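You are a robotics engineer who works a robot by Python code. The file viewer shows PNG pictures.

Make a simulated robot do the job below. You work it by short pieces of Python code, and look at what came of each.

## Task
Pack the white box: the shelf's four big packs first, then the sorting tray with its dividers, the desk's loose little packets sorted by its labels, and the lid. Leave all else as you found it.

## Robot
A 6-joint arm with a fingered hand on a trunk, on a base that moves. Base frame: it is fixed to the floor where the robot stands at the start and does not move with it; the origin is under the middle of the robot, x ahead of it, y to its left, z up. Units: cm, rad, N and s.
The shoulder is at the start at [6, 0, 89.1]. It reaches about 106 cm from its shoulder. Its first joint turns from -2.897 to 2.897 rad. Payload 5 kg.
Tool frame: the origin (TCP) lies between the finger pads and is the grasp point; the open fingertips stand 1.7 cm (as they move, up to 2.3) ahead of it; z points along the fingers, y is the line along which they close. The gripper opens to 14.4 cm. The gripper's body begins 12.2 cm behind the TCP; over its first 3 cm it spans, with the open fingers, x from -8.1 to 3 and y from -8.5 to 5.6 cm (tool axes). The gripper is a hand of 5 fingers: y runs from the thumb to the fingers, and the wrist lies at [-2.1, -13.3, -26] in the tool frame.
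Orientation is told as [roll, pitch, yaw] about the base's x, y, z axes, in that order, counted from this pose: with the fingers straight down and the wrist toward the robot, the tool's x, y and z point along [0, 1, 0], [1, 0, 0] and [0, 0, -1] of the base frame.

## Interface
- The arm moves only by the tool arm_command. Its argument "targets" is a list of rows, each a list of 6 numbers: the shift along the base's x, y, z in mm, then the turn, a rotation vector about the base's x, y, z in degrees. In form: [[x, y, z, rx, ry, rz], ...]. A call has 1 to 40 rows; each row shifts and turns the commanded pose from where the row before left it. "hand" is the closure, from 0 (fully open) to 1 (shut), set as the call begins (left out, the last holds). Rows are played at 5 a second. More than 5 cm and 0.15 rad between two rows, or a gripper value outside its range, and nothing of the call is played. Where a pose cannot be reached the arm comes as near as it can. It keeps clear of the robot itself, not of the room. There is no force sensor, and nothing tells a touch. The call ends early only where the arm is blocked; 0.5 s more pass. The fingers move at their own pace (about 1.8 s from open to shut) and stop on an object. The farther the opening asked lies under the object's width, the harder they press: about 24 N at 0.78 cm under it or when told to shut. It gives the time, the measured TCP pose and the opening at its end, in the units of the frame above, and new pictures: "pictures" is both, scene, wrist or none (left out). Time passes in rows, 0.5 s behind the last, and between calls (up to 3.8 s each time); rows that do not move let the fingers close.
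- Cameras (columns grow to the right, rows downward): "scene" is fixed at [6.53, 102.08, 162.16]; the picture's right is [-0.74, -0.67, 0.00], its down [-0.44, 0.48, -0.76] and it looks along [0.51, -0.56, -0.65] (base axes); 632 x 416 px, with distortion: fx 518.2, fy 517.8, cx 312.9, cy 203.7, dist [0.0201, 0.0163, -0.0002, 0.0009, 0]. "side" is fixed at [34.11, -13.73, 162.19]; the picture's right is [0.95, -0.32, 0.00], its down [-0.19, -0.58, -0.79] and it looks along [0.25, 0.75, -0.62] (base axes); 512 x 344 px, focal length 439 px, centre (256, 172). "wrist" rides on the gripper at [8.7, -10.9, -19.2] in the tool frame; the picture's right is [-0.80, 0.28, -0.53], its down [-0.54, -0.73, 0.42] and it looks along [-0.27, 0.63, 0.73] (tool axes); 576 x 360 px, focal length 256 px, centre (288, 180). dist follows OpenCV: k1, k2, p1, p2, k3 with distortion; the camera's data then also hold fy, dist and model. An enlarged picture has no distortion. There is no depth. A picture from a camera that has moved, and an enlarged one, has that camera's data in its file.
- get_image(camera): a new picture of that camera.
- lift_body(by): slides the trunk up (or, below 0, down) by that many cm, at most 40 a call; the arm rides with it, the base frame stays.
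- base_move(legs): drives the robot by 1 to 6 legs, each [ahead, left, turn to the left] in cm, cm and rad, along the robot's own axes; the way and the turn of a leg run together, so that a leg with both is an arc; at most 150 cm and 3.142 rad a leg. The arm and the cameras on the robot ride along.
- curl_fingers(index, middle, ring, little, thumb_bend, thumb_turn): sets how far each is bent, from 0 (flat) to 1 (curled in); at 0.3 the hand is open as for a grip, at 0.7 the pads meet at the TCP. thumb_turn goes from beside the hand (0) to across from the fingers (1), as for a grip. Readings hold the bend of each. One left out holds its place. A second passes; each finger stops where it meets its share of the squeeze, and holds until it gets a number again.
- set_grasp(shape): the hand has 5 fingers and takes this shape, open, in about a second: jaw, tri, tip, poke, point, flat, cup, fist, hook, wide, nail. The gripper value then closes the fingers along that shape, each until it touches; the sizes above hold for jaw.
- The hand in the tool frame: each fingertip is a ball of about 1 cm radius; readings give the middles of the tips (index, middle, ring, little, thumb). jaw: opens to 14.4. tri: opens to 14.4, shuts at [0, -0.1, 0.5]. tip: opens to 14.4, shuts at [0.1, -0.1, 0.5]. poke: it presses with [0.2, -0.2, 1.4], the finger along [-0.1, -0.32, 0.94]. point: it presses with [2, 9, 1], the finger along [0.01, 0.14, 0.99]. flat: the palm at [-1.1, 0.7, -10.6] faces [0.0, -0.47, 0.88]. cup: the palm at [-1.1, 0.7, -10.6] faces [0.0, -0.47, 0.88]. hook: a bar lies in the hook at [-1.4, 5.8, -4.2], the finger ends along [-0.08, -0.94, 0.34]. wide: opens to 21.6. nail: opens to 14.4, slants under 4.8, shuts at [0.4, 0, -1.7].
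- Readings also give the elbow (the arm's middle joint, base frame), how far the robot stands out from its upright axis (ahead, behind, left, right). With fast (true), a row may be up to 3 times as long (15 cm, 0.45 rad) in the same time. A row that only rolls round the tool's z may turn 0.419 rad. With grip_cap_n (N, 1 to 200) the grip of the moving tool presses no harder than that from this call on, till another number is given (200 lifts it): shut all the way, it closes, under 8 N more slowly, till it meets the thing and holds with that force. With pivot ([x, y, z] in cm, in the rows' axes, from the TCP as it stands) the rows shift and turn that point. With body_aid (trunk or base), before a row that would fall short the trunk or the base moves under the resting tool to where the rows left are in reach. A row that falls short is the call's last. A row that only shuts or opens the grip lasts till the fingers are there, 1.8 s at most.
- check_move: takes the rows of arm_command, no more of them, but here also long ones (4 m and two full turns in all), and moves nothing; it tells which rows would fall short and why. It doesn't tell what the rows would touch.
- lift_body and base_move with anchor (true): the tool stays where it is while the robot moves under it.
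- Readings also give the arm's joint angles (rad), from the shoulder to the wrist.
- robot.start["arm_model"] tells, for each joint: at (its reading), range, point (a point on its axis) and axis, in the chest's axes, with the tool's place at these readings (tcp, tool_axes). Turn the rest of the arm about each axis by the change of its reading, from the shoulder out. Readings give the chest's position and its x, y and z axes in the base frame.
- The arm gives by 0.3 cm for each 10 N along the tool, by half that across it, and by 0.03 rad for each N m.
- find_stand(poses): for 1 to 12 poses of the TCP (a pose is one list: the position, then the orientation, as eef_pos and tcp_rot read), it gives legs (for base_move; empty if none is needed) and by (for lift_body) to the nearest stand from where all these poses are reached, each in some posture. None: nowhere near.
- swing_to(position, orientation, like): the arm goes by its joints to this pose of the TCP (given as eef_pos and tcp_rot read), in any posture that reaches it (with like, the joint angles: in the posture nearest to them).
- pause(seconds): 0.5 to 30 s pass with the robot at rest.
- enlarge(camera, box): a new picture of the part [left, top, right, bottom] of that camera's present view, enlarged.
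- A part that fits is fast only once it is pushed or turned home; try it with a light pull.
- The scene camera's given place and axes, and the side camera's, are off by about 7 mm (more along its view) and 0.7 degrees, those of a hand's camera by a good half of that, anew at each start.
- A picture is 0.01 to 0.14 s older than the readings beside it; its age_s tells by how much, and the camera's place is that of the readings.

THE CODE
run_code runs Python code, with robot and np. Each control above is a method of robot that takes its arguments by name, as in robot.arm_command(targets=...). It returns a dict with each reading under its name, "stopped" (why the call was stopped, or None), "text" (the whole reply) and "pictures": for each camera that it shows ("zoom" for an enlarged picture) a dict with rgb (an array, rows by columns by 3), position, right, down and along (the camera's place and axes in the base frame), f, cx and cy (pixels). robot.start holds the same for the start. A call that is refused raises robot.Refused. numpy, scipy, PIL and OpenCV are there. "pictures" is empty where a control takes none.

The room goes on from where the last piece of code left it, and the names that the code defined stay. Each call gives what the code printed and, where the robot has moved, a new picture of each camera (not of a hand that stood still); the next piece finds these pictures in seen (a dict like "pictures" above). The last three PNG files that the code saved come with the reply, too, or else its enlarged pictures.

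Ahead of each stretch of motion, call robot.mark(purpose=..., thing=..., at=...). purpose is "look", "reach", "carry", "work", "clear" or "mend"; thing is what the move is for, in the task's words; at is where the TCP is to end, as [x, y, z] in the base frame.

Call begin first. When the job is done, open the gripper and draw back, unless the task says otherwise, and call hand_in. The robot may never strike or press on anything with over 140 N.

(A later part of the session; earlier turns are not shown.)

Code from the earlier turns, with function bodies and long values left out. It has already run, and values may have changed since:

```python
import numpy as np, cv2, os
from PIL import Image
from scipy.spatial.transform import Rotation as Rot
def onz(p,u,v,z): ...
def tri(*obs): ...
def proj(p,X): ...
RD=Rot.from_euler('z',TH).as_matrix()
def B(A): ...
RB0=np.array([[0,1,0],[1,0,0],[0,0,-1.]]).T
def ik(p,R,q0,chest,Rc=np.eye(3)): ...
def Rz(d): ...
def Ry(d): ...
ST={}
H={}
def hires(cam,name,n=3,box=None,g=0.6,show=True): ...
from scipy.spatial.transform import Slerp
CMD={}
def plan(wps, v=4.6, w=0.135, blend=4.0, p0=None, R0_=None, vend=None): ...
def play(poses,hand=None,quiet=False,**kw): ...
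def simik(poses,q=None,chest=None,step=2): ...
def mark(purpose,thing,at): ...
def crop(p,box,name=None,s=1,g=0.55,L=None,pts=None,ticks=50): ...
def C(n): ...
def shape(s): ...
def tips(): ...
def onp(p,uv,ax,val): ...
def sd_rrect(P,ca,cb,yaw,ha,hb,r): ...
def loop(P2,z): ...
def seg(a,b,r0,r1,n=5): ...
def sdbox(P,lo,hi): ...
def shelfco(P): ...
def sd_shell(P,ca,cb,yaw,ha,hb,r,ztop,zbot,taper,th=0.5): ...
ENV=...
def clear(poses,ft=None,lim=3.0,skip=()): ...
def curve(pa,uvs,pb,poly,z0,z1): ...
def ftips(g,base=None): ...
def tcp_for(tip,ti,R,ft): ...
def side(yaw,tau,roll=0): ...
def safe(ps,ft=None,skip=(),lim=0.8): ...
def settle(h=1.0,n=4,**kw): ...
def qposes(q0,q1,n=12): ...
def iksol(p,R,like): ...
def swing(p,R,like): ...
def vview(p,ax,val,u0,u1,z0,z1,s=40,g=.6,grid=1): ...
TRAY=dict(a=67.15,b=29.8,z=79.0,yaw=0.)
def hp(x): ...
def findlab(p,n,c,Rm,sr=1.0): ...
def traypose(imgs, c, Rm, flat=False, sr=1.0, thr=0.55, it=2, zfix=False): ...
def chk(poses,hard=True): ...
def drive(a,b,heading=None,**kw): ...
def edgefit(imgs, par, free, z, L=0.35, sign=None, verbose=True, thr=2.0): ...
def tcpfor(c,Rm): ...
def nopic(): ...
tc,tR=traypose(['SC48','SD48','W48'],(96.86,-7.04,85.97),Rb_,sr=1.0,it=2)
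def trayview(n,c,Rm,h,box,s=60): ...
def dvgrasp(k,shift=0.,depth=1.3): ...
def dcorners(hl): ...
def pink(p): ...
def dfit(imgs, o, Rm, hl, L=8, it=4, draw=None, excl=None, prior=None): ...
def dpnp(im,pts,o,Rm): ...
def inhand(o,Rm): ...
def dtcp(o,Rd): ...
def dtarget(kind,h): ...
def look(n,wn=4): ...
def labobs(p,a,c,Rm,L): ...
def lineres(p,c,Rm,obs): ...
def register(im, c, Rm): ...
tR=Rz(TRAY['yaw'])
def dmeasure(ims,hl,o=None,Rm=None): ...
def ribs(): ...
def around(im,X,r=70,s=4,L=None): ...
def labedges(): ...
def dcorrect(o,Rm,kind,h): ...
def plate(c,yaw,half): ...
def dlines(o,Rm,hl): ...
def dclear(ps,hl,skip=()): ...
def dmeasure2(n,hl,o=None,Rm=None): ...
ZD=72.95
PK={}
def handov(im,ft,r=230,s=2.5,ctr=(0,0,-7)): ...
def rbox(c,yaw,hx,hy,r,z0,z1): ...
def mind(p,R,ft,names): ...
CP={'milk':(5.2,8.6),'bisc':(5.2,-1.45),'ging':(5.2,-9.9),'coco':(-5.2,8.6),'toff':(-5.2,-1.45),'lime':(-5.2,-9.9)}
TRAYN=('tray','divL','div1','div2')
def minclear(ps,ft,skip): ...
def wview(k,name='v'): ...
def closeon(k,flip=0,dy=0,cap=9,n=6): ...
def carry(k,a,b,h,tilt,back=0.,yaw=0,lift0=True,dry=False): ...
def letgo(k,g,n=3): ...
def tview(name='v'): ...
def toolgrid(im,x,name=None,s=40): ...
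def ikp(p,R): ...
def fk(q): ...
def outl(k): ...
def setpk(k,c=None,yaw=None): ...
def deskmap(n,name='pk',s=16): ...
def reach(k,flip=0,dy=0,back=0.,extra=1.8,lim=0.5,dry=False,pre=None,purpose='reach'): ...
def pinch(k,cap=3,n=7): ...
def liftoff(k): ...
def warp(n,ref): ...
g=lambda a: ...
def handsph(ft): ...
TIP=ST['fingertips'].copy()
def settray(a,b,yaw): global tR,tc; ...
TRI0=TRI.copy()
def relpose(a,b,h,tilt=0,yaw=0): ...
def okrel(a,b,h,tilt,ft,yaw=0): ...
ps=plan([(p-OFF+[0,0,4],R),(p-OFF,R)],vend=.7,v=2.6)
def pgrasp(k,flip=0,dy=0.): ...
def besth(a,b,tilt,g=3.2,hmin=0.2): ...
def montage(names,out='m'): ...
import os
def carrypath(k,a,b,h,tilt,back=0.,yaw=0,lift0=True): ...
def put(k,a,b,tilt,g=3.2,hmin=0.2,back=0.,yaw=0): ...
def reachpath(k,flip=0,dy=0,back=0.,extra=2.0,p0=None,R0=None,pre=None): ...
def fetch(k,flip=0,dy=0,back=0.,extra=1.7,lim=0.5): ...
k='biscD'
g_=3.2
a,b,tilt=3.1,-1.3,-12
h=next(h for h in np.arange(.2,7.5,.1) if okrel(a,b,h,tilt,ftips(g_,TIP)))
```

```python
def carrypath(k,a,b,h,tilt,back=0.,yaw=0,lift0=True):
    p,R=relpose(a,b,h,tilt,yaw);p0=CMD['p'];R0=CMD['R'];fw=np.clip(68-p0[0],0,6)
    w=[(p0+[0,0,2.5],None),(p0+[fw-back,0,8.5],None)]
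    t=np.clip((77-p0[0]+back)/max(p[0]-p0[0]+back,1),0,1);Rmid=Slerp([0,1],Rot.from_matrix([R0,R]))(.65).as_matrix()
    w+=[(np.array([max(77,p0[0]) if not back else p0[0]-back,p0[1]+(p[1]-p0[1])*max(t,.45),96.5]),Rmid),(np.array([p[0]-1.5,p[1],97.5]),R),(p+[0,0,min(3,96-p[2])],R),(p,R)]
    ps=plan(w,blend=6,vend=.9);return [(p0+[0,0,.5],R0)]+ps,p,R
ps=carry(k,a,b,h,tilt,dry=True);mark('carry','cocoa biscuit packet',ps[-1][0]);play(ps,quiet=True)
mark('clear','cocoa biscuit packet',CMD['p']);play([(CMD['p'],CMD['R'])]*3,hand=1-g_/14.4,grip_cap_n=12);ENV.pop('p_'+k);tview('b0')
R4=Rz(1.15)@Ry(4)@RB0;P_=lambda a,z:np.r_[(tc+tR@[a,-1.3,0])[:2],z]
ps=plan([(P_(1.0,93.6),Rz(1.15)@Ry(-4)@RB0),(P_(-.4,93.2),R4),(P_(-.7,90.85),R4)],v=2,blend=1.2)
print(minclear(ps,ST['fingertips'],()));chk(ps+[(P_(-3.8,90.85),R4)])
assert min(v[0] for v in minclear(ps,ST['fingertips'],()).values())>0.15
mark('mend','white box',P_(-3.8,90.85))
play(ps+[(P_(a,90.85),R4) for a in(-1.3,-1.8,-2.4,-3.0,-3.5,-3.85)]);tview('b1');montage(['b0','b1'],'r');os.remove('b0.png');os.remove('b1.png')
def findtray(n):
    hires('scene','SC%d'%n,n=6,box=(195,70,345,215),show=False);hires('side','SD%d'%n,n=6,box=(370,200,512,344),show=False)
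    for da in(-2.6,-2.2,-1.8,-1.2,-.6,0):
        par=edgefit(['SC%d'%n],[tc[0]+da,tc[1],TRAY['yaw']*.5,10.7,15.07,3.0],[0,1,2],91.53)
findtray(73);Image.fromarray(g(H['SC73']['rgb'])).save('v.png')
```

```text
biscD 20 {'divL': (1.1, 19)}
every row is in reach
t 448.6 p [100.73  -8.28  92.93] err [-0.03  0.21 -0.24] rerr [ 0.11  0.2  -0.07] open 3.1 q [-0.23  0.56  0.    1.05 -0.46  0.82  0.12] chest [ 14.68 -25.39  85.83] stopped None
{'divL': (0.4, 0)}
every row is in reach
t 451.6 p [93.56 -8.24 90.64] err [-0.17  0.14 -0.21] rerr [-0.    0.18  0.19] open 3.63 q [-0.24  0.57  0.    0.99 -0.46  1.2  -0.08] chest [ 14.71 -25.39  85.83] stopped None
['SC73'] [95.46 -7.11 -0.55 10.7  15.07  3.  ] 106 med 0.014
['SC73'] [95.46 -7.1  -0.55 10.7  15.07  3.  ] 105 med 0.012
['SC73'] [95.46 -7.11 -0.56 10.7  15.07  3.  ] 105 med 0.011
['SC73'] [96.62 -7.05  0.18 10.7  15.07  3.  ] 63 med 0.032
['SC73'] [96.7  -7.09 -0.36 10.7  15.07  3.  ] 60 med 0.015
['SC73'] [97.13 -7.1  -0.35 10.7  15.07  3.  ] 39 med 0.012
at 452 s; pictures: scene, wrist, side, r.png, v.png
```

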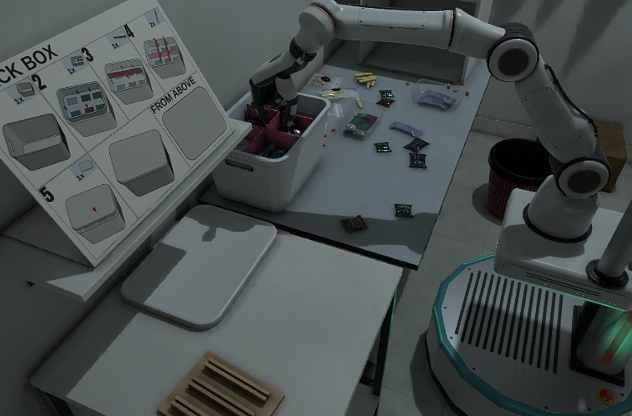

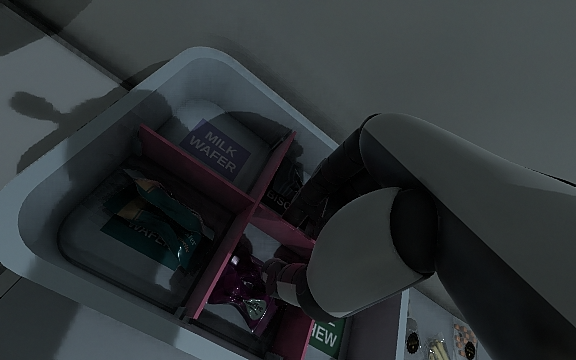

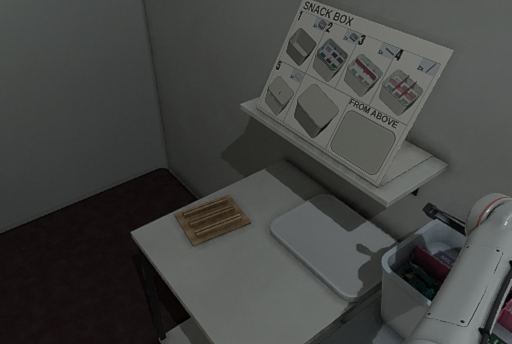

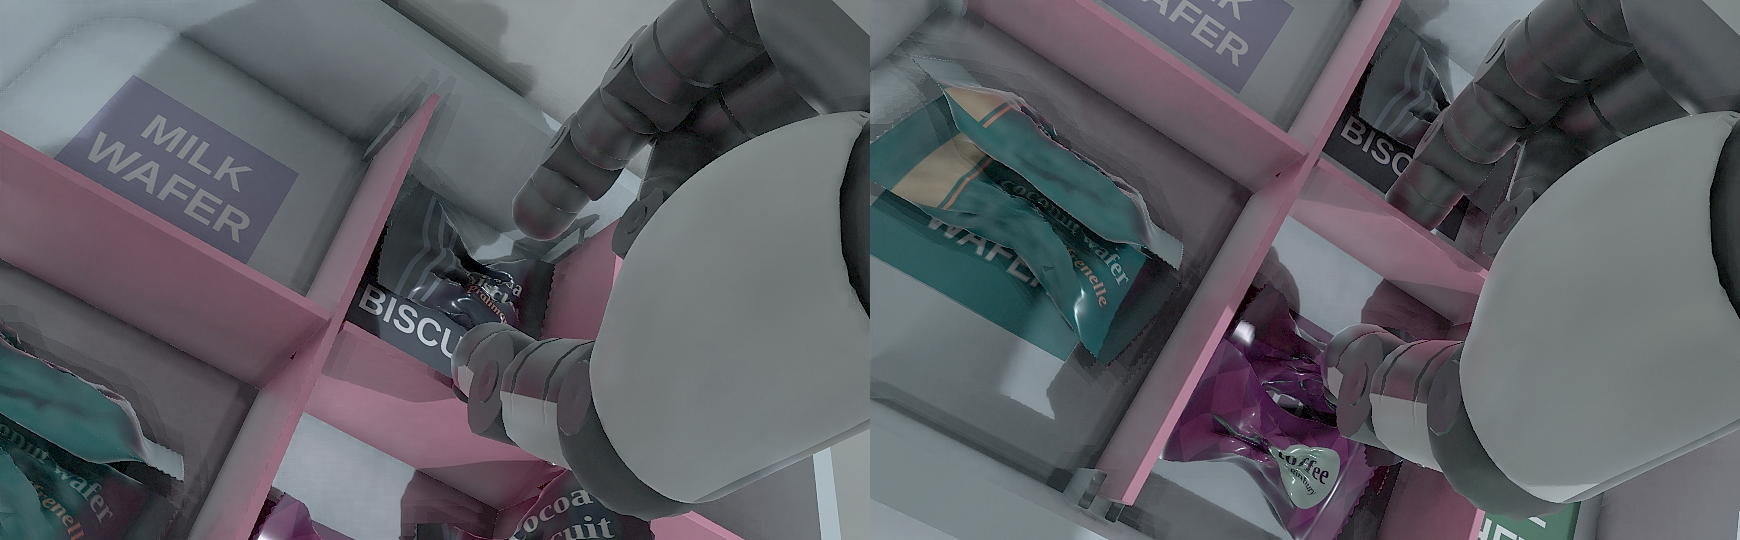

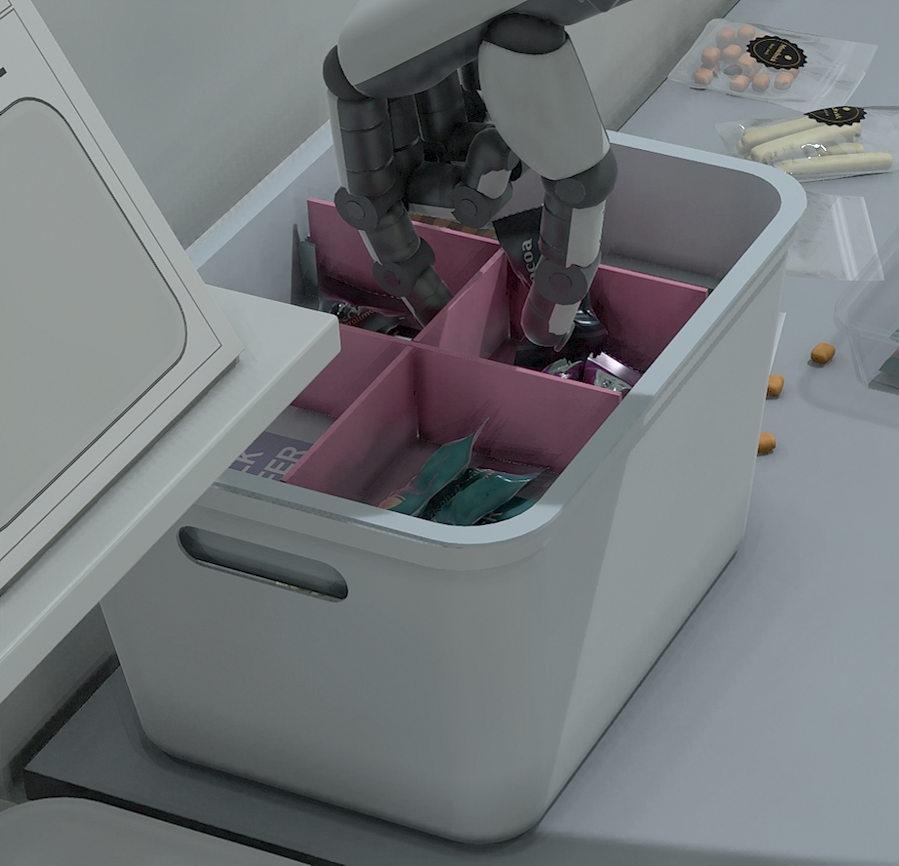

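```python
p0=CMD['p'].copy();R=CMD['R'].copy()
mark('mend','cocoa biscuit packet',p0+[0,0,7])
play([(p0+[.4,0,.3],R),(p0+[.5,0,2],R),(p0+[.5,0,4.5],R),(p0+[.5,0,6.5],R)])
hires('scene','SC74',n=6,box=(222,78,335,178),show=False);hires('side','SD74',n=6,box=(390,215,512,344),show=False);hires('wrist','W74',n=4,box=(150,150,430,360),show=False)
par=edgefit(['SC74','SD74'],[95.45,-7.1,-.55,10.7,15.07,3.0],[0,1,2],91.53);settray(par[0]-.06,par[1],par[2]+.1)
X=tc+[-2.5,-5,4.5]
Image.fromarray(np.hstack([around('SC74',X,r=110,s=3),around('SD74',X,r=110,s=3)])).save('v.png')
p=C('W74');crop(p,(0,0,p['rgb'].shape[1],p['rgb'].shape[0]),'v2',s=1,g=.45);None
```

```text
t 453.4 p [94.22 -8.39 97.22] err [-0.01 -0.02 -0.13] rerr [-0.    0.18  0.19] open 3.18 q [-0.24  0.66  0.    0.69 -0.54  1.46 -0.2 ] chest [ 14.68 -25.39  85.83] stopped None
['SC74', 'SD74'] [95.39 -7.1  -0.47 10.7  15.07  3.  ] 167 med 0.028
at 453 s; pictures: scene, wrist, side, v.png, v2.png
```

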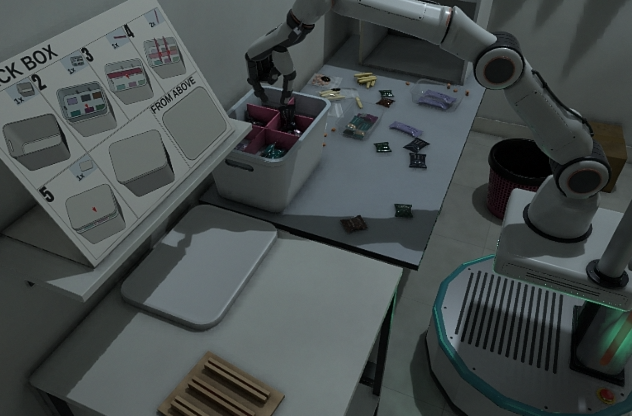

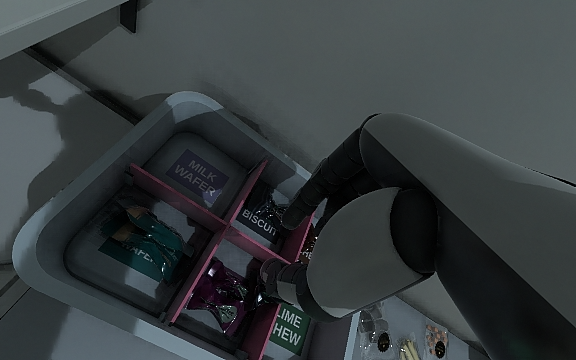

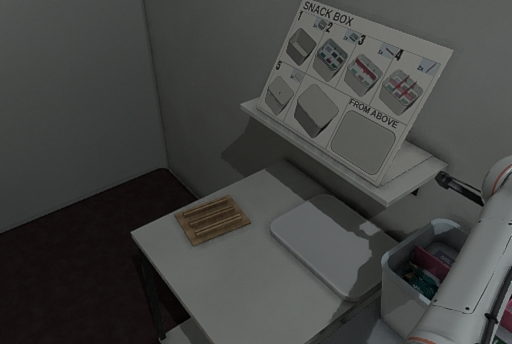

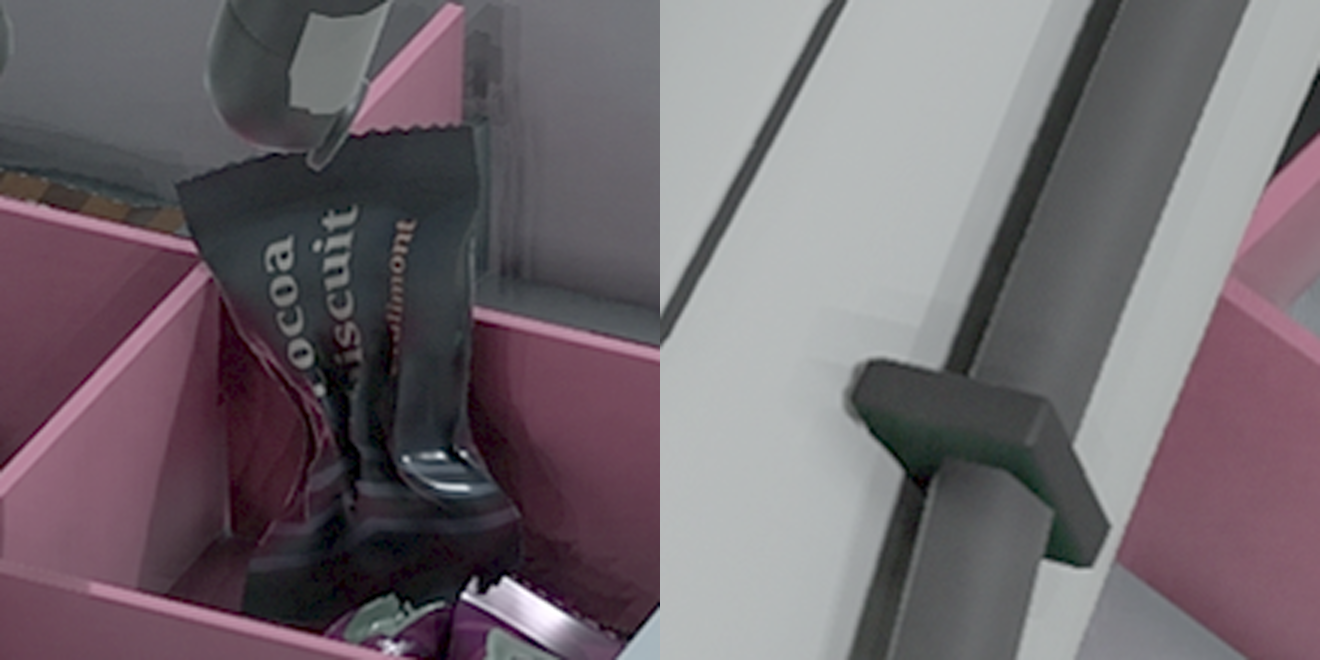

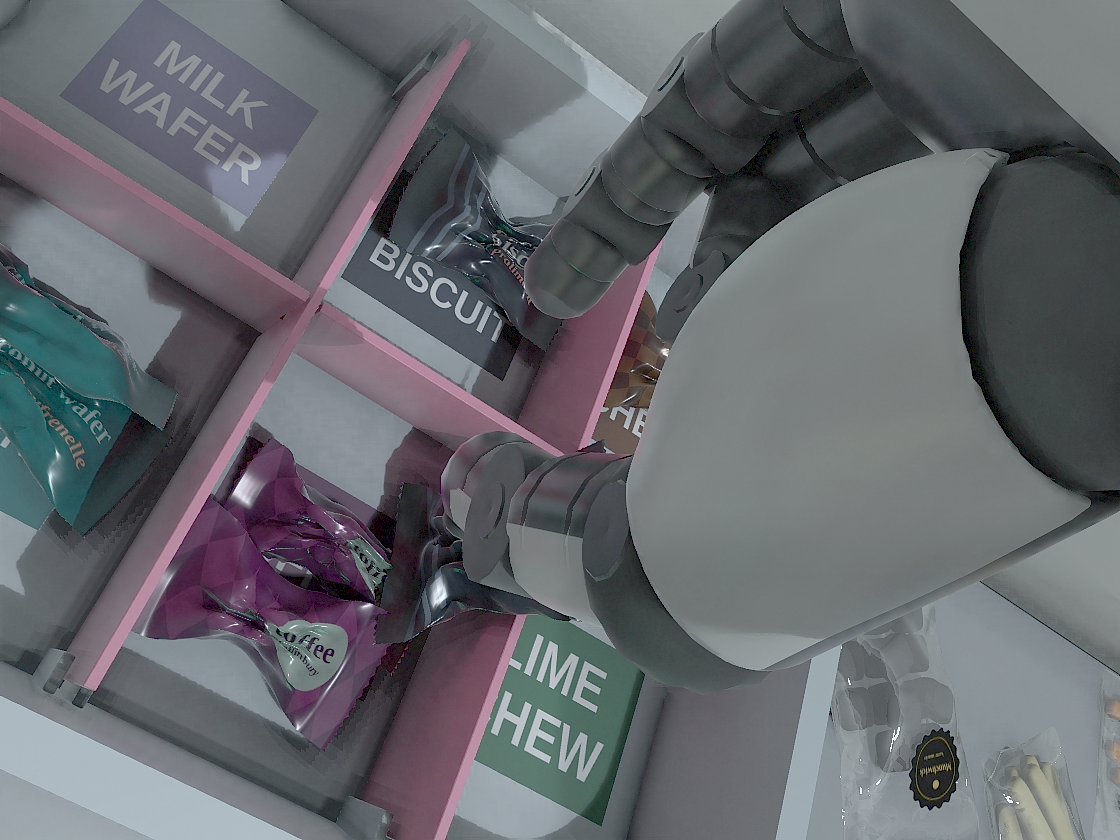

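```python
p=C('SC74');u,v=proj(p,X)[0].astype(int);qs=crop(p,(u-110,v-110,u+110,v+110),s=3);qw=H['v2']
T=lambda x:(x-tc)@tR
x1,r=tri((qs,176,185),(qw,602,441));print(T(x1),r)
for b_ in(-5.5,-6,-6.5,-7,-7.5):
    x2=onp(qs,(472,126),1,tc[1]+b_);print(T(x2),np.linalg.norm(x2-x1),proj(qw,x2))
print(tri((qs,520,520),(qw,418,632))[1],T(tri((qs,520,520),(qw,418,632))[0]),T(onz(qw,402,484,86.3)),T(onz(qw,376,642,87.5)))
for uv in((240,325),(470,260),(470,400),(310,400)):print(uv,[T(onp(qs,uv,1,tc[1]+b_)) for b_ in(-5.3,)])
```

```text
[ 0.66 -6.27  5.56] [0.02, 0.02]
[-4.6  -5.53  8.16] 5.916388060995344 [[565.37 616.6 ]]
[-4.36 -6.03  7.84] 5.519575269765609 [[578.22 615.66]]
[-4.12 -6.53  7.53] 5.171522495970728 [[590.55 614.75]]
[-3.87 -7.02  7.21] 4.882668224593737 [[602.38 613.89]]
[-3.63 -7.52  6.89] 4.664024373219595 [[613.74 613.05]]
[0.08, 0.08] [-5.48 -4.83  2.11] [-1.76 -3.19  0.25] [-6.02 -4.04  1.45]
(240, 325) [array([-0.79, -5.31,  4.04])]
(470, 260) [array([-4.61, -5.33,  6.05])]
(470, 400) [array([-4.55, -5.33,  3.67])]
(310, 400) [array([-1.9 , -5.31,  3.02])]
at 453 s; pictures: none, as the robot has not moved
```

```python
Rg=Ry(-18)@Rz(82)@RB0;tipc=tc+tR@[-2.95,-6.4,5.85];pg=tipc-Rg@[0.1,-.15,.52]
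ps=plan([(pg+[-1,0,4.2],Rg),(pg,Rg)],blend=2,vend=.7,v=3,w=.13)
print(minclear(ps,ST['fingertips'],()),minclear([(pg,Rg)],ftips(0,TIP),()),[round(q[2],1) for q,_ in ps]);simik(ps);chk(ps)
mark('mend','cocoa biscuit packet',pg);play(ps);print(T(tips()[0]),T(tips()[4]))
def both(n,X,r=110):
    hires('scene','SC%d'%n,n=6,box=(222,78,335,178),show=False);hires('wrist','W%d'%n,n=4,box=(170,150,400,340),show=False)
    a=around('SC%d'%n,X,r=r,s=330/r);b=around('W%d'%n,X,r=330,s=1);Image.fromarray(np.hstack([a,b])).save('v.png')
both(75,tipc)
```

```text
{'div2': (1.3, 15), 'divL': (1.6, 15)} {'divL': (2.0, 0), 'div2': (0.4, 0)} [np.float64(97.3), np.float64(97.3), np.float64(97.2), np.float64(97.2), np.float64(97.1), np.float64(97.0), np.float64(97.0), np.float64(96.9), np.float64(96.9), np.float64(96.8), np.float64(96.7), np.float64(96.7), np.float64(96.0), np.float64(94.4), np.float64(93.1), np.float64(92.4)]
ik err 0.0 maxstep [0.05 0.07 0.   0.13 0.19 0.14 0.35] 
 end [ 0.02  0.58  0.    0.98  0.25  1.49 -2.1 ] min [-0.23  0.48  0.    0.74 -0.5   1.2  -2.1 ] max [ 0.02  0.63  0.    1.01  0.25  1.56 -0.24]
every row is in reach
t 457.1 p [ 92.22 -13.22  92.56] err [-0.08  0.12  0.13] rerr [-0.19 -0.13  0.02] open 3.18 q [ 0.02  0.58  0.    0.98  0.25  1.49 -2.1 ] chest [ 14.69 -25.42  85.83] stopped None
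[-2.56 -3.56  5.99] [-3.29 -8.98  5.98]
at 457 s; pictures: scene, wrist, side, v.png
```

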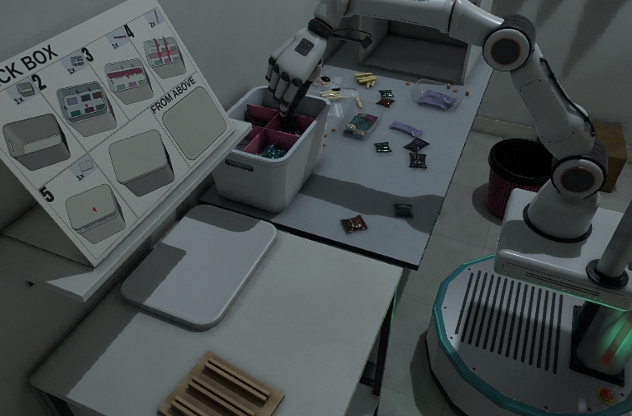

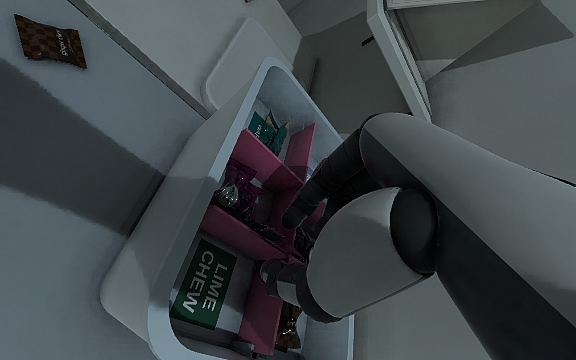

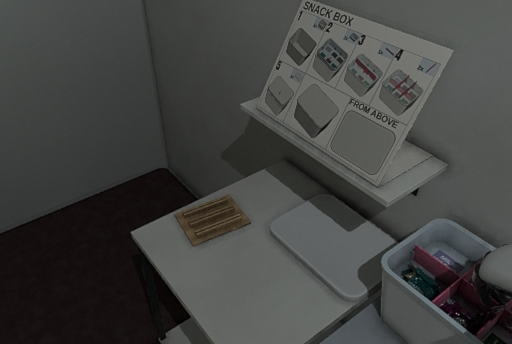

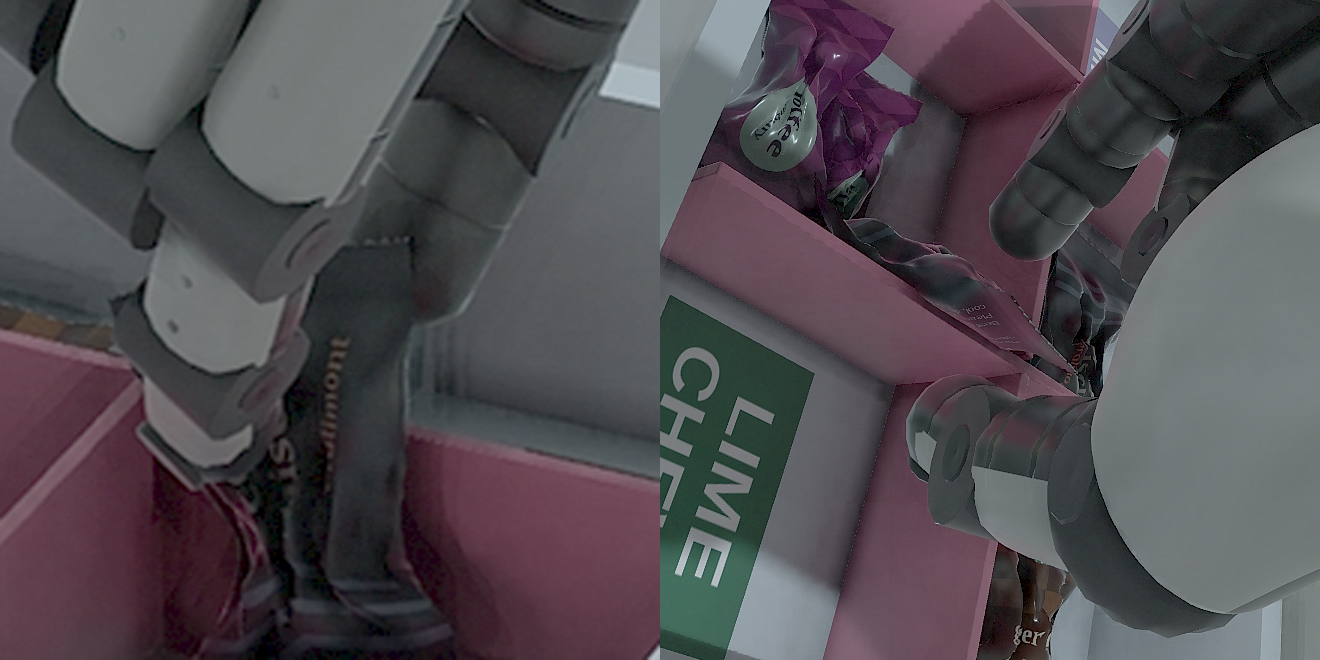

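```python
p0=CMD['p'].copy();R=CMD['R'].copy()
play([(p0-[0,0,.12],R)]*6,hand=1,grip_cap_n=6);print(ST['fingertips'][[0,4]])
ps=plan([(p0+[-.2,.6,3.5],R),(p0+[.3,1.5,7.0],R)],v=2.4);chk(ps);play(ps)
both(76,ST['p']-[0,0,3],r=150)
```

```text
t 458.7 p [ 92.31 -13.13  92.29] err [ 0.02  0.22 -0.02] rerr [-0.07 -0.09  0.02] open 0.01 q [ 0.02  0.58  0.    0.99  0.26  1.48 -2.1 ] chest [ 14.68 -25.41  85.83] stopped None
[[ 0.16  0.75  0.71]
 [ 0.   -1.41  0.48]]
every row is in reach
t 460.4 p [ 92.58 -11.65  99.47] err [-0.01  0.2   0.04] rerr [-0.18 -0.07  0.02] open 0.01 q [-0.01  0.67  0.    0.68  0.13  1.7  -2.03] chest [ 14.69 -25.42  85.83] stopped None
at 461 s; pictures: scene, wrist, side, v.png
```

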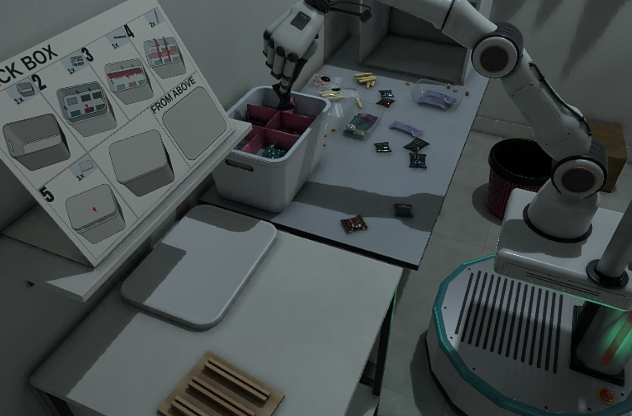

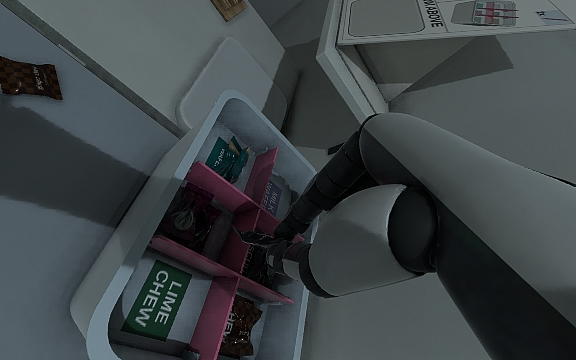

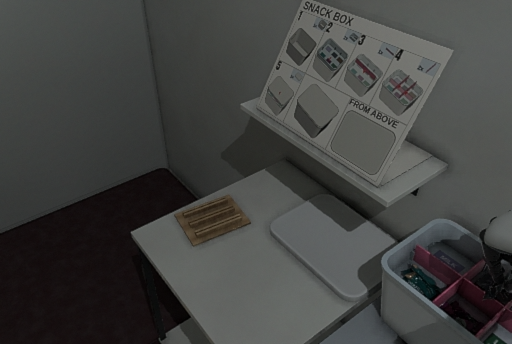

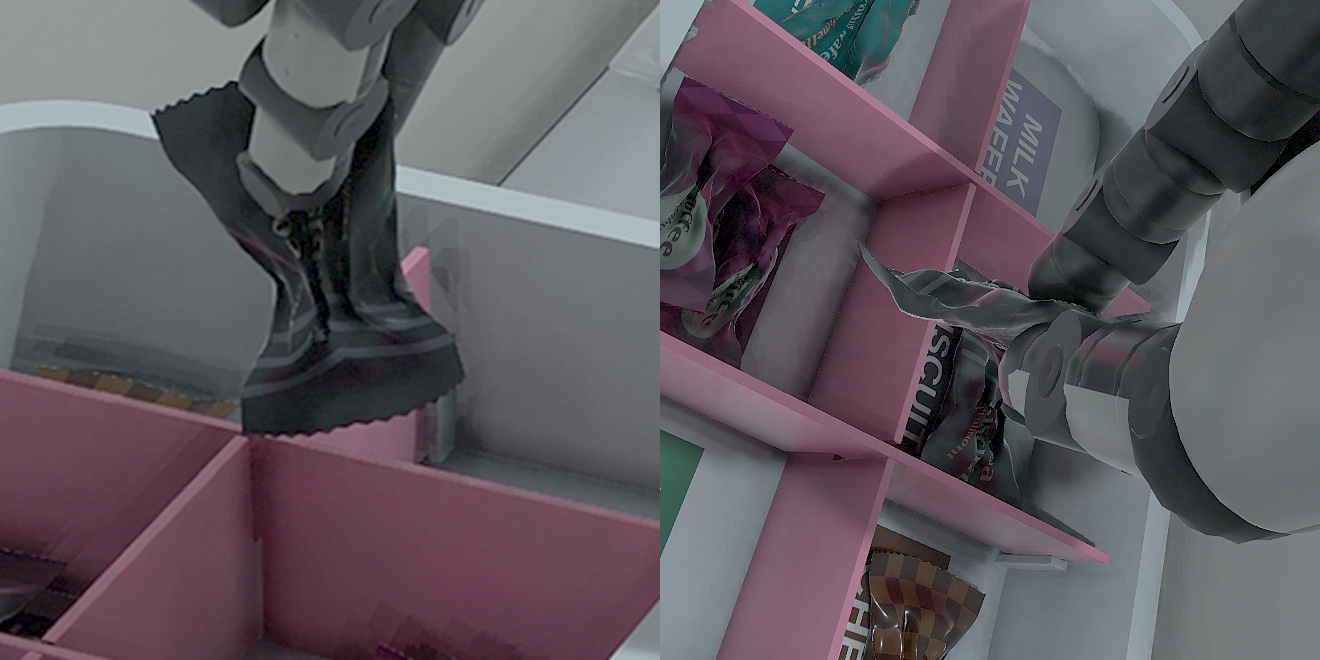

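```python
X=ST['p']-[0,0,3]
def cropat(im,X,r,s):
    p=C(im);u,v=proj(p,X)[0].astype(int);u=int(np.clip(u,r,p['rgb'].shape[1]-r));v=int(np.clip(v,r,p['rgb'].shape[0]-r));return crop(p,(u-r,v-r,u+r,v+r),s=s)
qs=cropat('SC76',X,150,2.2);qw=cropat('W76',X,330,1)
x1,r=tri((qs,465,378),(qw,200,241));print(T(x1),r)
x2=onp(qs,(243,433),1,x1[1]+.5);x3=onp(qs,(152,113),1,ST['p'][1]-.3);print(T(x2),np.linalg.norm(x2-x1),T(x3),T(tips()[[0,4]].mean(0)))
u=x1-x2;x4=x3+u;KP=(np.array([x1,x2,x3,x4])-ST['p'])@ST['R'];print(KP)
ax=KP[:2].mean(0)-KP[2:].mean(0);ax/=np.linalg.norm(ax);wd=KP[0]-KP[1];wd/=np.linalg.norm(wd)
res=[]
for az in(30,45,60,75,90):
  for el in(30,40,50):
    d=np.array([np.cos(np.radians(el))*np.cos(np.radians(az)),np.cos(np.radians(el))*np.sin(np.radians(az)),-np.sin(np.radians(el))]);w_=np.array([-np.sin(np.radians(az)),np.cos(np.radians(az)),0])
    for roll in(0,20,-20):
        R=Rot.from_rotvec(d*np.radians(roll)).as_matrix()@Rot.align_vectors([d,w_],[ax,wd],weights=[10,1])[0].as_matrix()
        for h in np.arange(2.5,7.5,.25):
            p=tc+tR@[4.2,-1.2,h]-R@KP.mean(0)
            if mind(p,R,ftips(1.6,TIP),['tray','divL','div1','div2','wall','ledge'])>.3 and T(p+KP@R.T)[:,2].min()>0.5:break
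        q,e=ik(B(p),RD@R,ST['joint angles'],ST['chest position'],ST['chest axes'].T)
        print(az,el,roll,'h',h,'rot',round(np.degrees(Rot.from_matrix(R@ST['R'].T).magnitude())),'ik',round(e,1),q[[3,5,6]],'dir',R[:,2]);res.append((az,el,roll,p,R))
nopic()
```

```text
[-5.98 -3.57  8.73] [0.05, 0.05]
[-1.37 -3.04  6.66] 5.078999543555311 [ 1.26 -4.84 12.22] [-2.66 -4.77 12.82]
[[ 4.64  0.39  3.45]
 [ 1.01  1.41  6.84]
 [-3.42  0.18  2.38]
 [ 0.22 -0.84 -1.02]]
30 30 0 h 6.0 rot 86 ik 0.0 [ 1.76 -0.91 -0.89] dir [ 0.73 -0.34 -0.59]
30 30 20 h 5.5 rot 96 ik 0.0 [1.56 0.88 1.51] dir [ 0.58 -0.28 -0.77]
30 30 -20 h 6.75 rot 79 ik 0.0 [ 1.9  -1.04 -0.68] dir [ 0.87 -0.33 -0.38]
30 40 0 h 5.5 rot 81 ik 0.0 [1.65 0.77 1.44] dir [ 0.64 -0.4  -0.66]
30 40 20 h 5.0 rot 93 ik 0.0 [1.4  0.92 1.11] dir [ 0.46 -0.35 -0.82]
30 40 -20 h 6.0 rot 72 ik 0.0 [ 1.84 -0.78 -0.97] dir [ 0.8  -0.36 -0.47]
30 50 0 h 5.0 rot 76 ik 0.0 [1.52 0.73 1.  ] dir [ 0.54 -0.46 -0.71]
30 50 20 h 4.25 rot 90 ik 0.0 [1.21 1.03 0.73] dir [ 0.33 -0.42 -0.85]
30 50 -20 h 5.25 rot 65 ik 0.0 [1.74 0.56 1.46] dir [ 0.72 -0.41 -0.56]
45 30 0 h 6.0 rot 74 ik 0.0 [ 1.87 -0.67 -0.5 ] dir [ 0.8  -0.14 -0.59]
45 30 20 h 5.5 rot 83 ik 0.0 [ 1.7  -0.49 -1.08] dir [ 0.63 -0.12 -0.77]
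45 30 -20 h 6.5 rot 70 ik 0.0 [ 1.95 -0.99 -0.26] dir [ 0.92 -0.09 -0.38]
45 40 0 h 5.5 rot 68 ik 0.0 [ 1.78 -0.45 -0.93] dir [ 0.72 -0.22 -0.66]
45 40 20 h 5.0 rot 79 ik 0.0 [1.57 0.51 1.2 ] dir [ 0.53 -0.22 -0.82]
45 40 -20 h 6.0 rot 62 ik 0.0 [ 1.9  -0.69 -0.41] dir [ 0.87 -0.14 -0.47]
45 50 0 h 5.0 rot 63 ik 0.0 [1.66 0.33 1.3 ] dir [ 0.63 -0.3  -0.71]
45 50 20 h 4.5 rot 75 ik 0.0 [1.41 0.64 0.7 ] dir [ 0.43 -0.32 -0.85]
45 50 -20 h 5.25 rot 55 ik 0.0 [ 1.81 -0.4  -0.57] dir [ 0.81 -0.21 -0.56]
60 30 0 h 6.0 rot 64 ik 3.0 [ 1.79  0.58 -3.  ] dir [ 0.81  0.07 -0.59]
60 30 20 h 5.25 rot 70 ik 0.0 [ 1.74 -0.22 -0.06] dir [ 0.64  0.05 -0.77]
60 30 -20 h 6.5 rot 62 ik 7.0 [ 1.71  0.85 -3.  ] dir [ 0.91  0.15 -0.38]
60 40 0 h 5.5 rot 57 ik 1.5 [ 1.75  0.38 -3.  ] dir [ 0.75 -0.02 -0.66]
60 40 20 h 4.75 rot 65 ik 0.0 [1.63 0.08 1.29] dir [ 0.57 -0.07 -0.82]
60 40 -20 h 5.75 rot 54 ik 4.5 [ 1.71  0.72 -3.  ] dir [ 0.88  0.09 -0.47]
60 50 0 h 4.75 rot 51 ik 0.1 [ 1.69  0.18 -3.  ] dir [ 0.69 -0.13 -0.71]
60 50 20 h 4.25 rot 61 ik 0.0 [1.51 0.28 0.29] dir [ 0.49 -0.2  -0.85]
60 50 -20 h 5.0 rot 46 ik 1.9 [ 1.71  0.58 -3.  ] dir [ 0.83  0.01 -0.56]
75 30 0 h 5.75 rot 55 ik 0.0 [ 1.75  0.91 -2.94] dir [ 0.76  0.28 -0.59]
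75 30 20 h 5.25 rot 58 ik 0.0 [ 1.67  0.48 -2.31] dir [ 0.6   0.21 -0.77]
75 30 -20 h 6.5 rot 57 ik 4.9 [ 1.57  1.19 -3.  ] dir [ 0.84  0.38 -0.38]
75 40 0 h 5.25 rot 47 ik 0.0 [ 1.69  0.72 -2.79] dir [ 0.73  0.17 -0.66]
75 40 20 h 4.5 rot 52 ik 0.0 [ 1.6   0.34 -1.96] dir [ 0.57  0.08 -0.82]
75 40 -20 h 5.75 rot 49 ik 2.9 [ 1.58  1.08 -3.  ] dir [ 0.82  0.31 -0.47]
75 50 0 h 4.5 rot 40 ik 0.0 [ 1.63  0.56 -2.58] dir [ 0.7   0.06 -0.71]
75 50 20 h 4.0 rot 47 ik 0.0 [ 1.51  0.3  -1.34] dir [ 0.53 -0.06 -0.85]
75 50 -20 h 4.75 rot 41 ik 0.8 [ 1.6   0.97 -3.  ] dir [ 0.8   0.22 -0.56]
90 30 0 h 5.75 rot 48 ik 0.0 [ 1.52  1.21 -2.78] dir [ 0.66  0.47 -0.59]
90 30 20 h 4.75 rot 48 ik 0.0 [ 1.5   0.87 -2.21] dir [ 0.53  0.36 -0.77]
90 30 -20 h 6.5 rot 56 ik 3.3 [ 1.3   1.53 -3.  ] dir [ 0.72  0.59 -0.38]
90 40 0 h 5.0 rot 40 ik 0.0 [ 1.49  1.09 -2.7 ] dir [ 0.66  0.36 -0.66]
90 40 20 h 4.0 rot 41 ik 0.0 [ 1.46  0.75 -2.09] dir [ 0.53  0.22 -0.82]
90 40 -20 h 5.75 rot 48 ik 2.0 [ 1.32  1.44 -3.  ] dir [ 0.72  0.51 -0.47]
90 50 0 h 4.25 rot 33 ik 0.0 [ 1.46  0.96 -2.6 ] dir [ 0.66  0.24 -0.71]
90 50 20 h 3.75 rot 35 ik 0.0 [ 1.42  0.66 -1.91] dir [ 0.53  0.08 -0.85]
90 50 -20 h 5.0 rot 42 ik 0.6 [ 1.33  1.35 -3.  ] dir [ 0.72  0.42 -0.56]
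at 461 s; pictures: none.png
```

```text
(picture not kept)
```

```python
_,_,_,p,R=[r for r in res if r[:3]==(90,40,20)][0];p=p+[0,.4,0]
ps=plan([(p+[-.8,-.3,6.5],R),(p,R)],v=3.2,blend=2.5,vend=.8)
KK=np.array([KP[0]*(1-s)*(1-t)+KP[1]*s*(1-t)+KP[2]*s*t+KP[3]*(1-s)*t for s in np.linspace(0,1,6) for t in np.linspace(0,1,6)])
print([round(min(ENV[n](q+KK@Q.T).min() for n in TRAYN),1) for q,Q in ps],minclear(ps,ftips(1.6,TIP),()));chk(ps)
mark('mend','cocoa biscuit packet',p);play(ps);both(77,ST['p'],r=150);os.rename('v.png','v0.png')
mark('clear','cocoa biscuit packet',p+[-2,0,5])
play([(p,R)]*2+[(p+[-.5,0,1.3],R),(p+[-1.8,0,4.3],R)],hand=1-1.7/14.4,grip_cap_n=12);both(78,tc+[4,-1,3],r=150)
```

```text
[np.float64(2.1), np.float64(2.1), np.float64(2.5), np.float64(3.1), np.float64(3.7), np.float64(3.5), np.float64(2.2), np.float64(0.8), np.float64(0.7), np.float64(0.6)] {'divL': (0.3, 9), 'div2': (0.9, 9)}
every row is in reach
t 463.5 p [98.19 -9.16 92.34] err [-0.07  0.04 -0.11] rerr [-0.05  0.22  0.36] open 0.01 q [-0.    0.43  0.    1.46  1.2   0.75 -2.09] chest [ 14.66 -25.42  85.84] stopped None
t 466.1 p [96.49 -9.23 96.71] err [ 0.04 -0.03 -0.04] rerr [-0.05  0.22  0.25] open 1.89 q [ 0.    0.36  0.    1.45  1.1   0.77 -1.97] chest [ 14.66 -25.42  85.83] stopped None
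at 466 s; pictures: scene, wrist, side, v0.png, v.png
```

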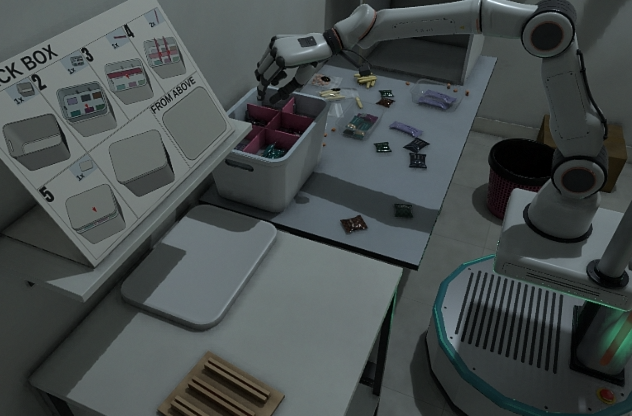

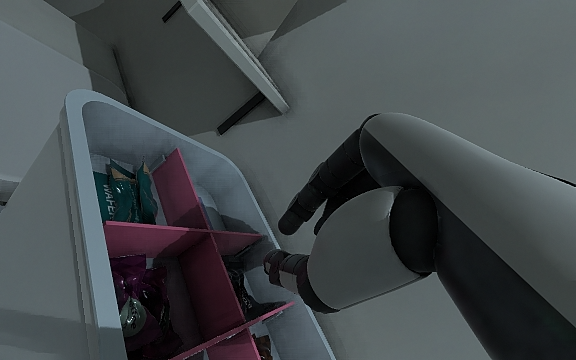

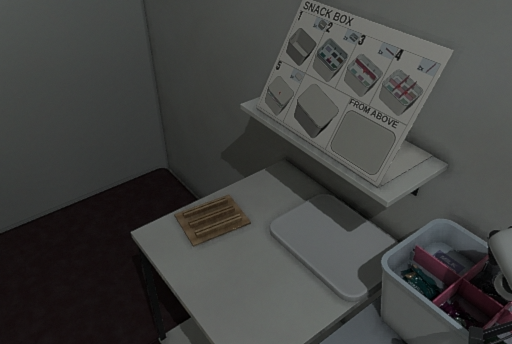

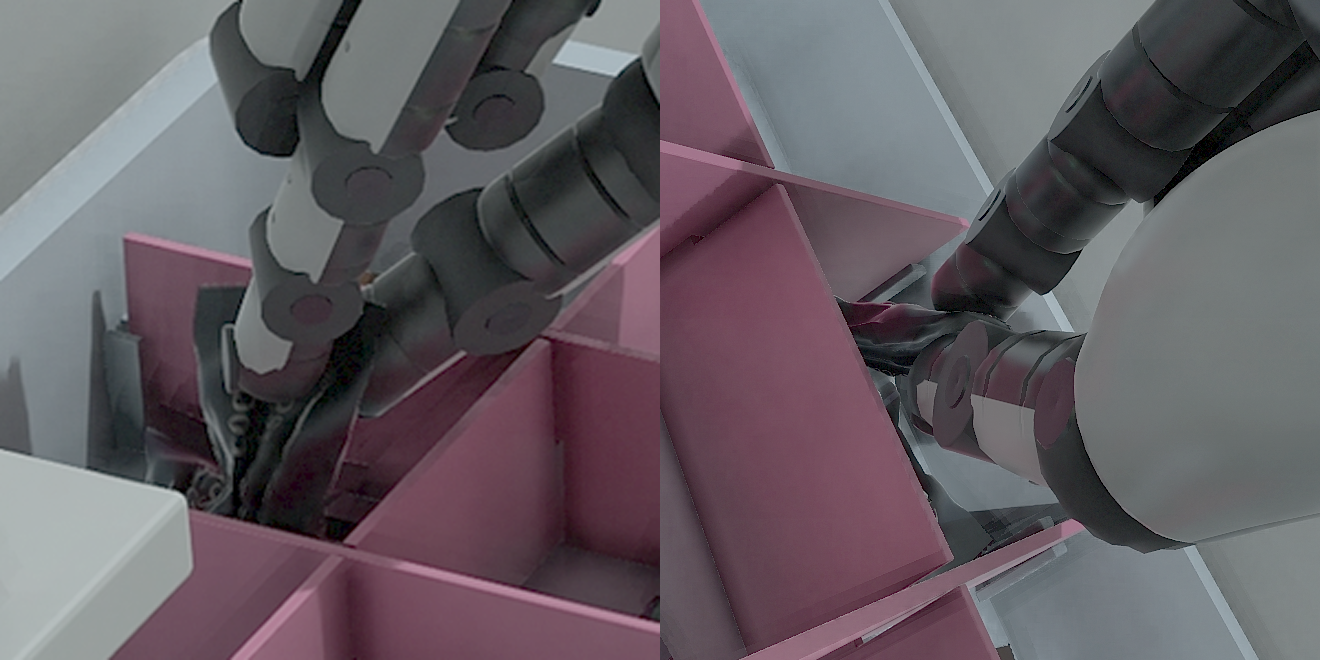

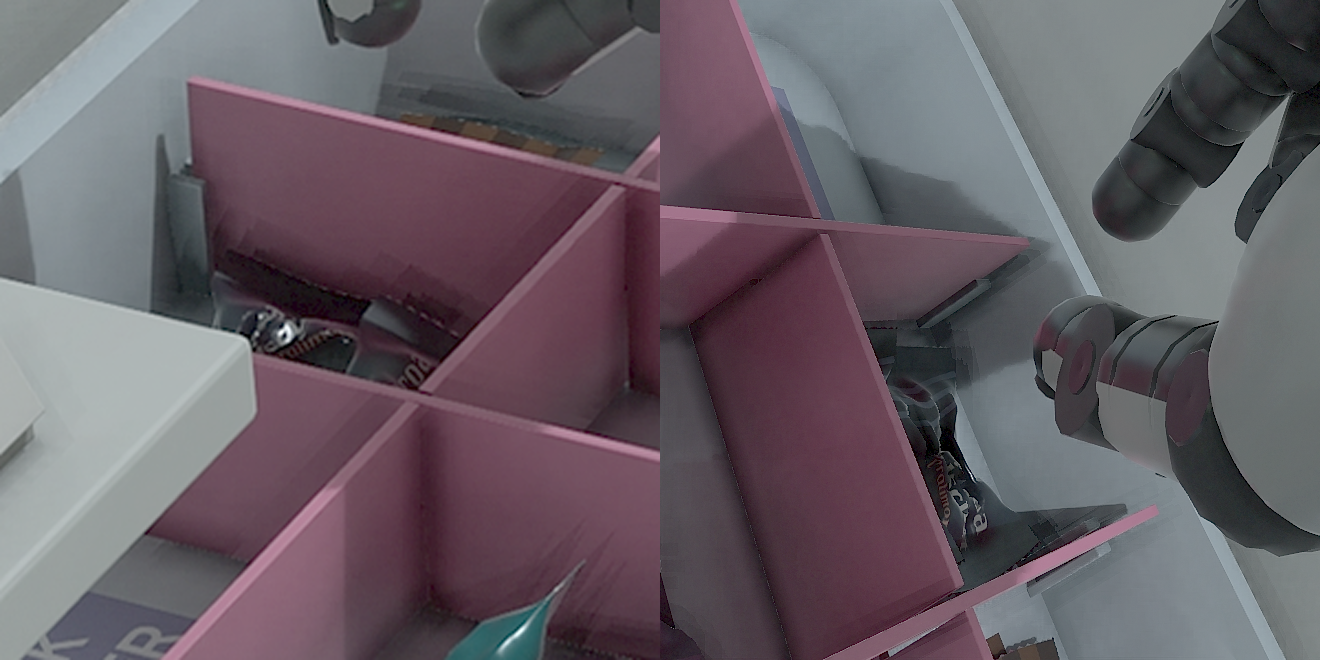

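```python
TRI=TRI0.copy()
def pgrasp(k,flip=0,dy=0.):
    P=PK[k];R=Rz(P['yaw']+flip)@Ry(0.3)@RB0
    return np.array([P['c'][0],P['c'][1],ZD+1.8])-R@[0,-0.08+dy,0],R
for k,fl,dy in[('biscB',0,0),('biscC',0,0),('milk',0,0),('gingA',0,0),('gingC',0,0),('limeA',0,0),('limeB',0,0),('limeB',0,.4),('limeB',-180,0),('limeC',0,0),('limeC',0,0.3)]:
    p,R=pgrasp(k,fl,dy);print(k,fl,dy,minclear([(p,R),(p+[0,0,2],R),(p+[0,0,4],R)],ftips(PK[k]['w']+1.5,TRI),('desk','p_'+k)))
for kd in('bisc','lime','milk'):
    a,b=CP[kd];ft=ftips(3.0,TRI);print(kd)
    for tilt in((0,-5,-10) if a<0 else (-6,-12,-18,-24)):
        out=[next((h for h in np.arange(0.2,7,.2) if okrel(a+da,b,h,tilt,ft)),9) for da in np.arange(-2.5,2.6,.5)];print('  ',tilt,np.array(out).round(1))
deskmap('SC79')
```

```text
biscB 0 0 {'p_limeB': (1.8, 0)}
biscC 0 0 {'p_biscB': (0.9, 0), 'p_milk': (1.4, 0)}
milk 0 0 {}
gingA 0 0 {}
gingC 0 0 {'p_limeC': (0.7, 0)}
limeA 0 0 {}
limeB 0 0 {'tub2': (0.1, 0), 'p_biscC': (1.1, 0)}
limeB 0 0.4 {'tub2': (0.1, 0), 'p_biscC': (0.7, 0)}
limeB -180 0 {'tub2': (1.2, 0), 'p_biscB': (1.9, 0), 'p_biscC': (0.0, 0)}
limeC 0 0 {'sticks': (0.7, 0), 'p_gingC': (1.1, 0)}
limeC 0 0.3 {'sticks': (0.7, 0), 'p_gingC': (0.9, 0)}
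bisc
   -6 [5.4 5.2 5.  4.2 4.  4.2 4.6 9.  9.  9.  9. ]
   -12 [5.6 5.4 5.  4.4 3.8 3.8 4.2 4.6 9.  9.  9. ]
   -18 [5.8 5.6 5.2 4.6 4.2 3.6 3.6 4.2 4.6 9.  9. ]
   -24 [6.  5.8 5.4 5.  4.4 4.  3.6 3.8 4.4 4.8 9. ]
lime
   0 [6.  5.8 5.4 4.6 3.8 4.  4.2 4.4 4.8 5.  5.2]
   -5 [6.2 6.  5.6 4.8 4.  3.6 3.8 4.2 4.4 4.8 4.8]
   -10 [6.4 6.2 5.8 5.  4.2 3.6 3.6 3.8 4.2 4.6 4.6]
milk
   -6 [5.4 5.2 5.  4.2 4.  4.2 4.6 9.  9.  9.  9. ]
   -12 [5.6 5.4 5.  4.4 3.8 3.8 4.2 4.6 9.  9.  9. ]
   -18 [5.8 5.6 5.2 4.6 4.2 3.6 3.6 4.2 4.6 9.  9. ]
   -24 [6.  5.8 5.4 5.  4.4 4.  3.6 3.8 4.4 4.8 9. ]
at 466 s; pictures: pk.png
```

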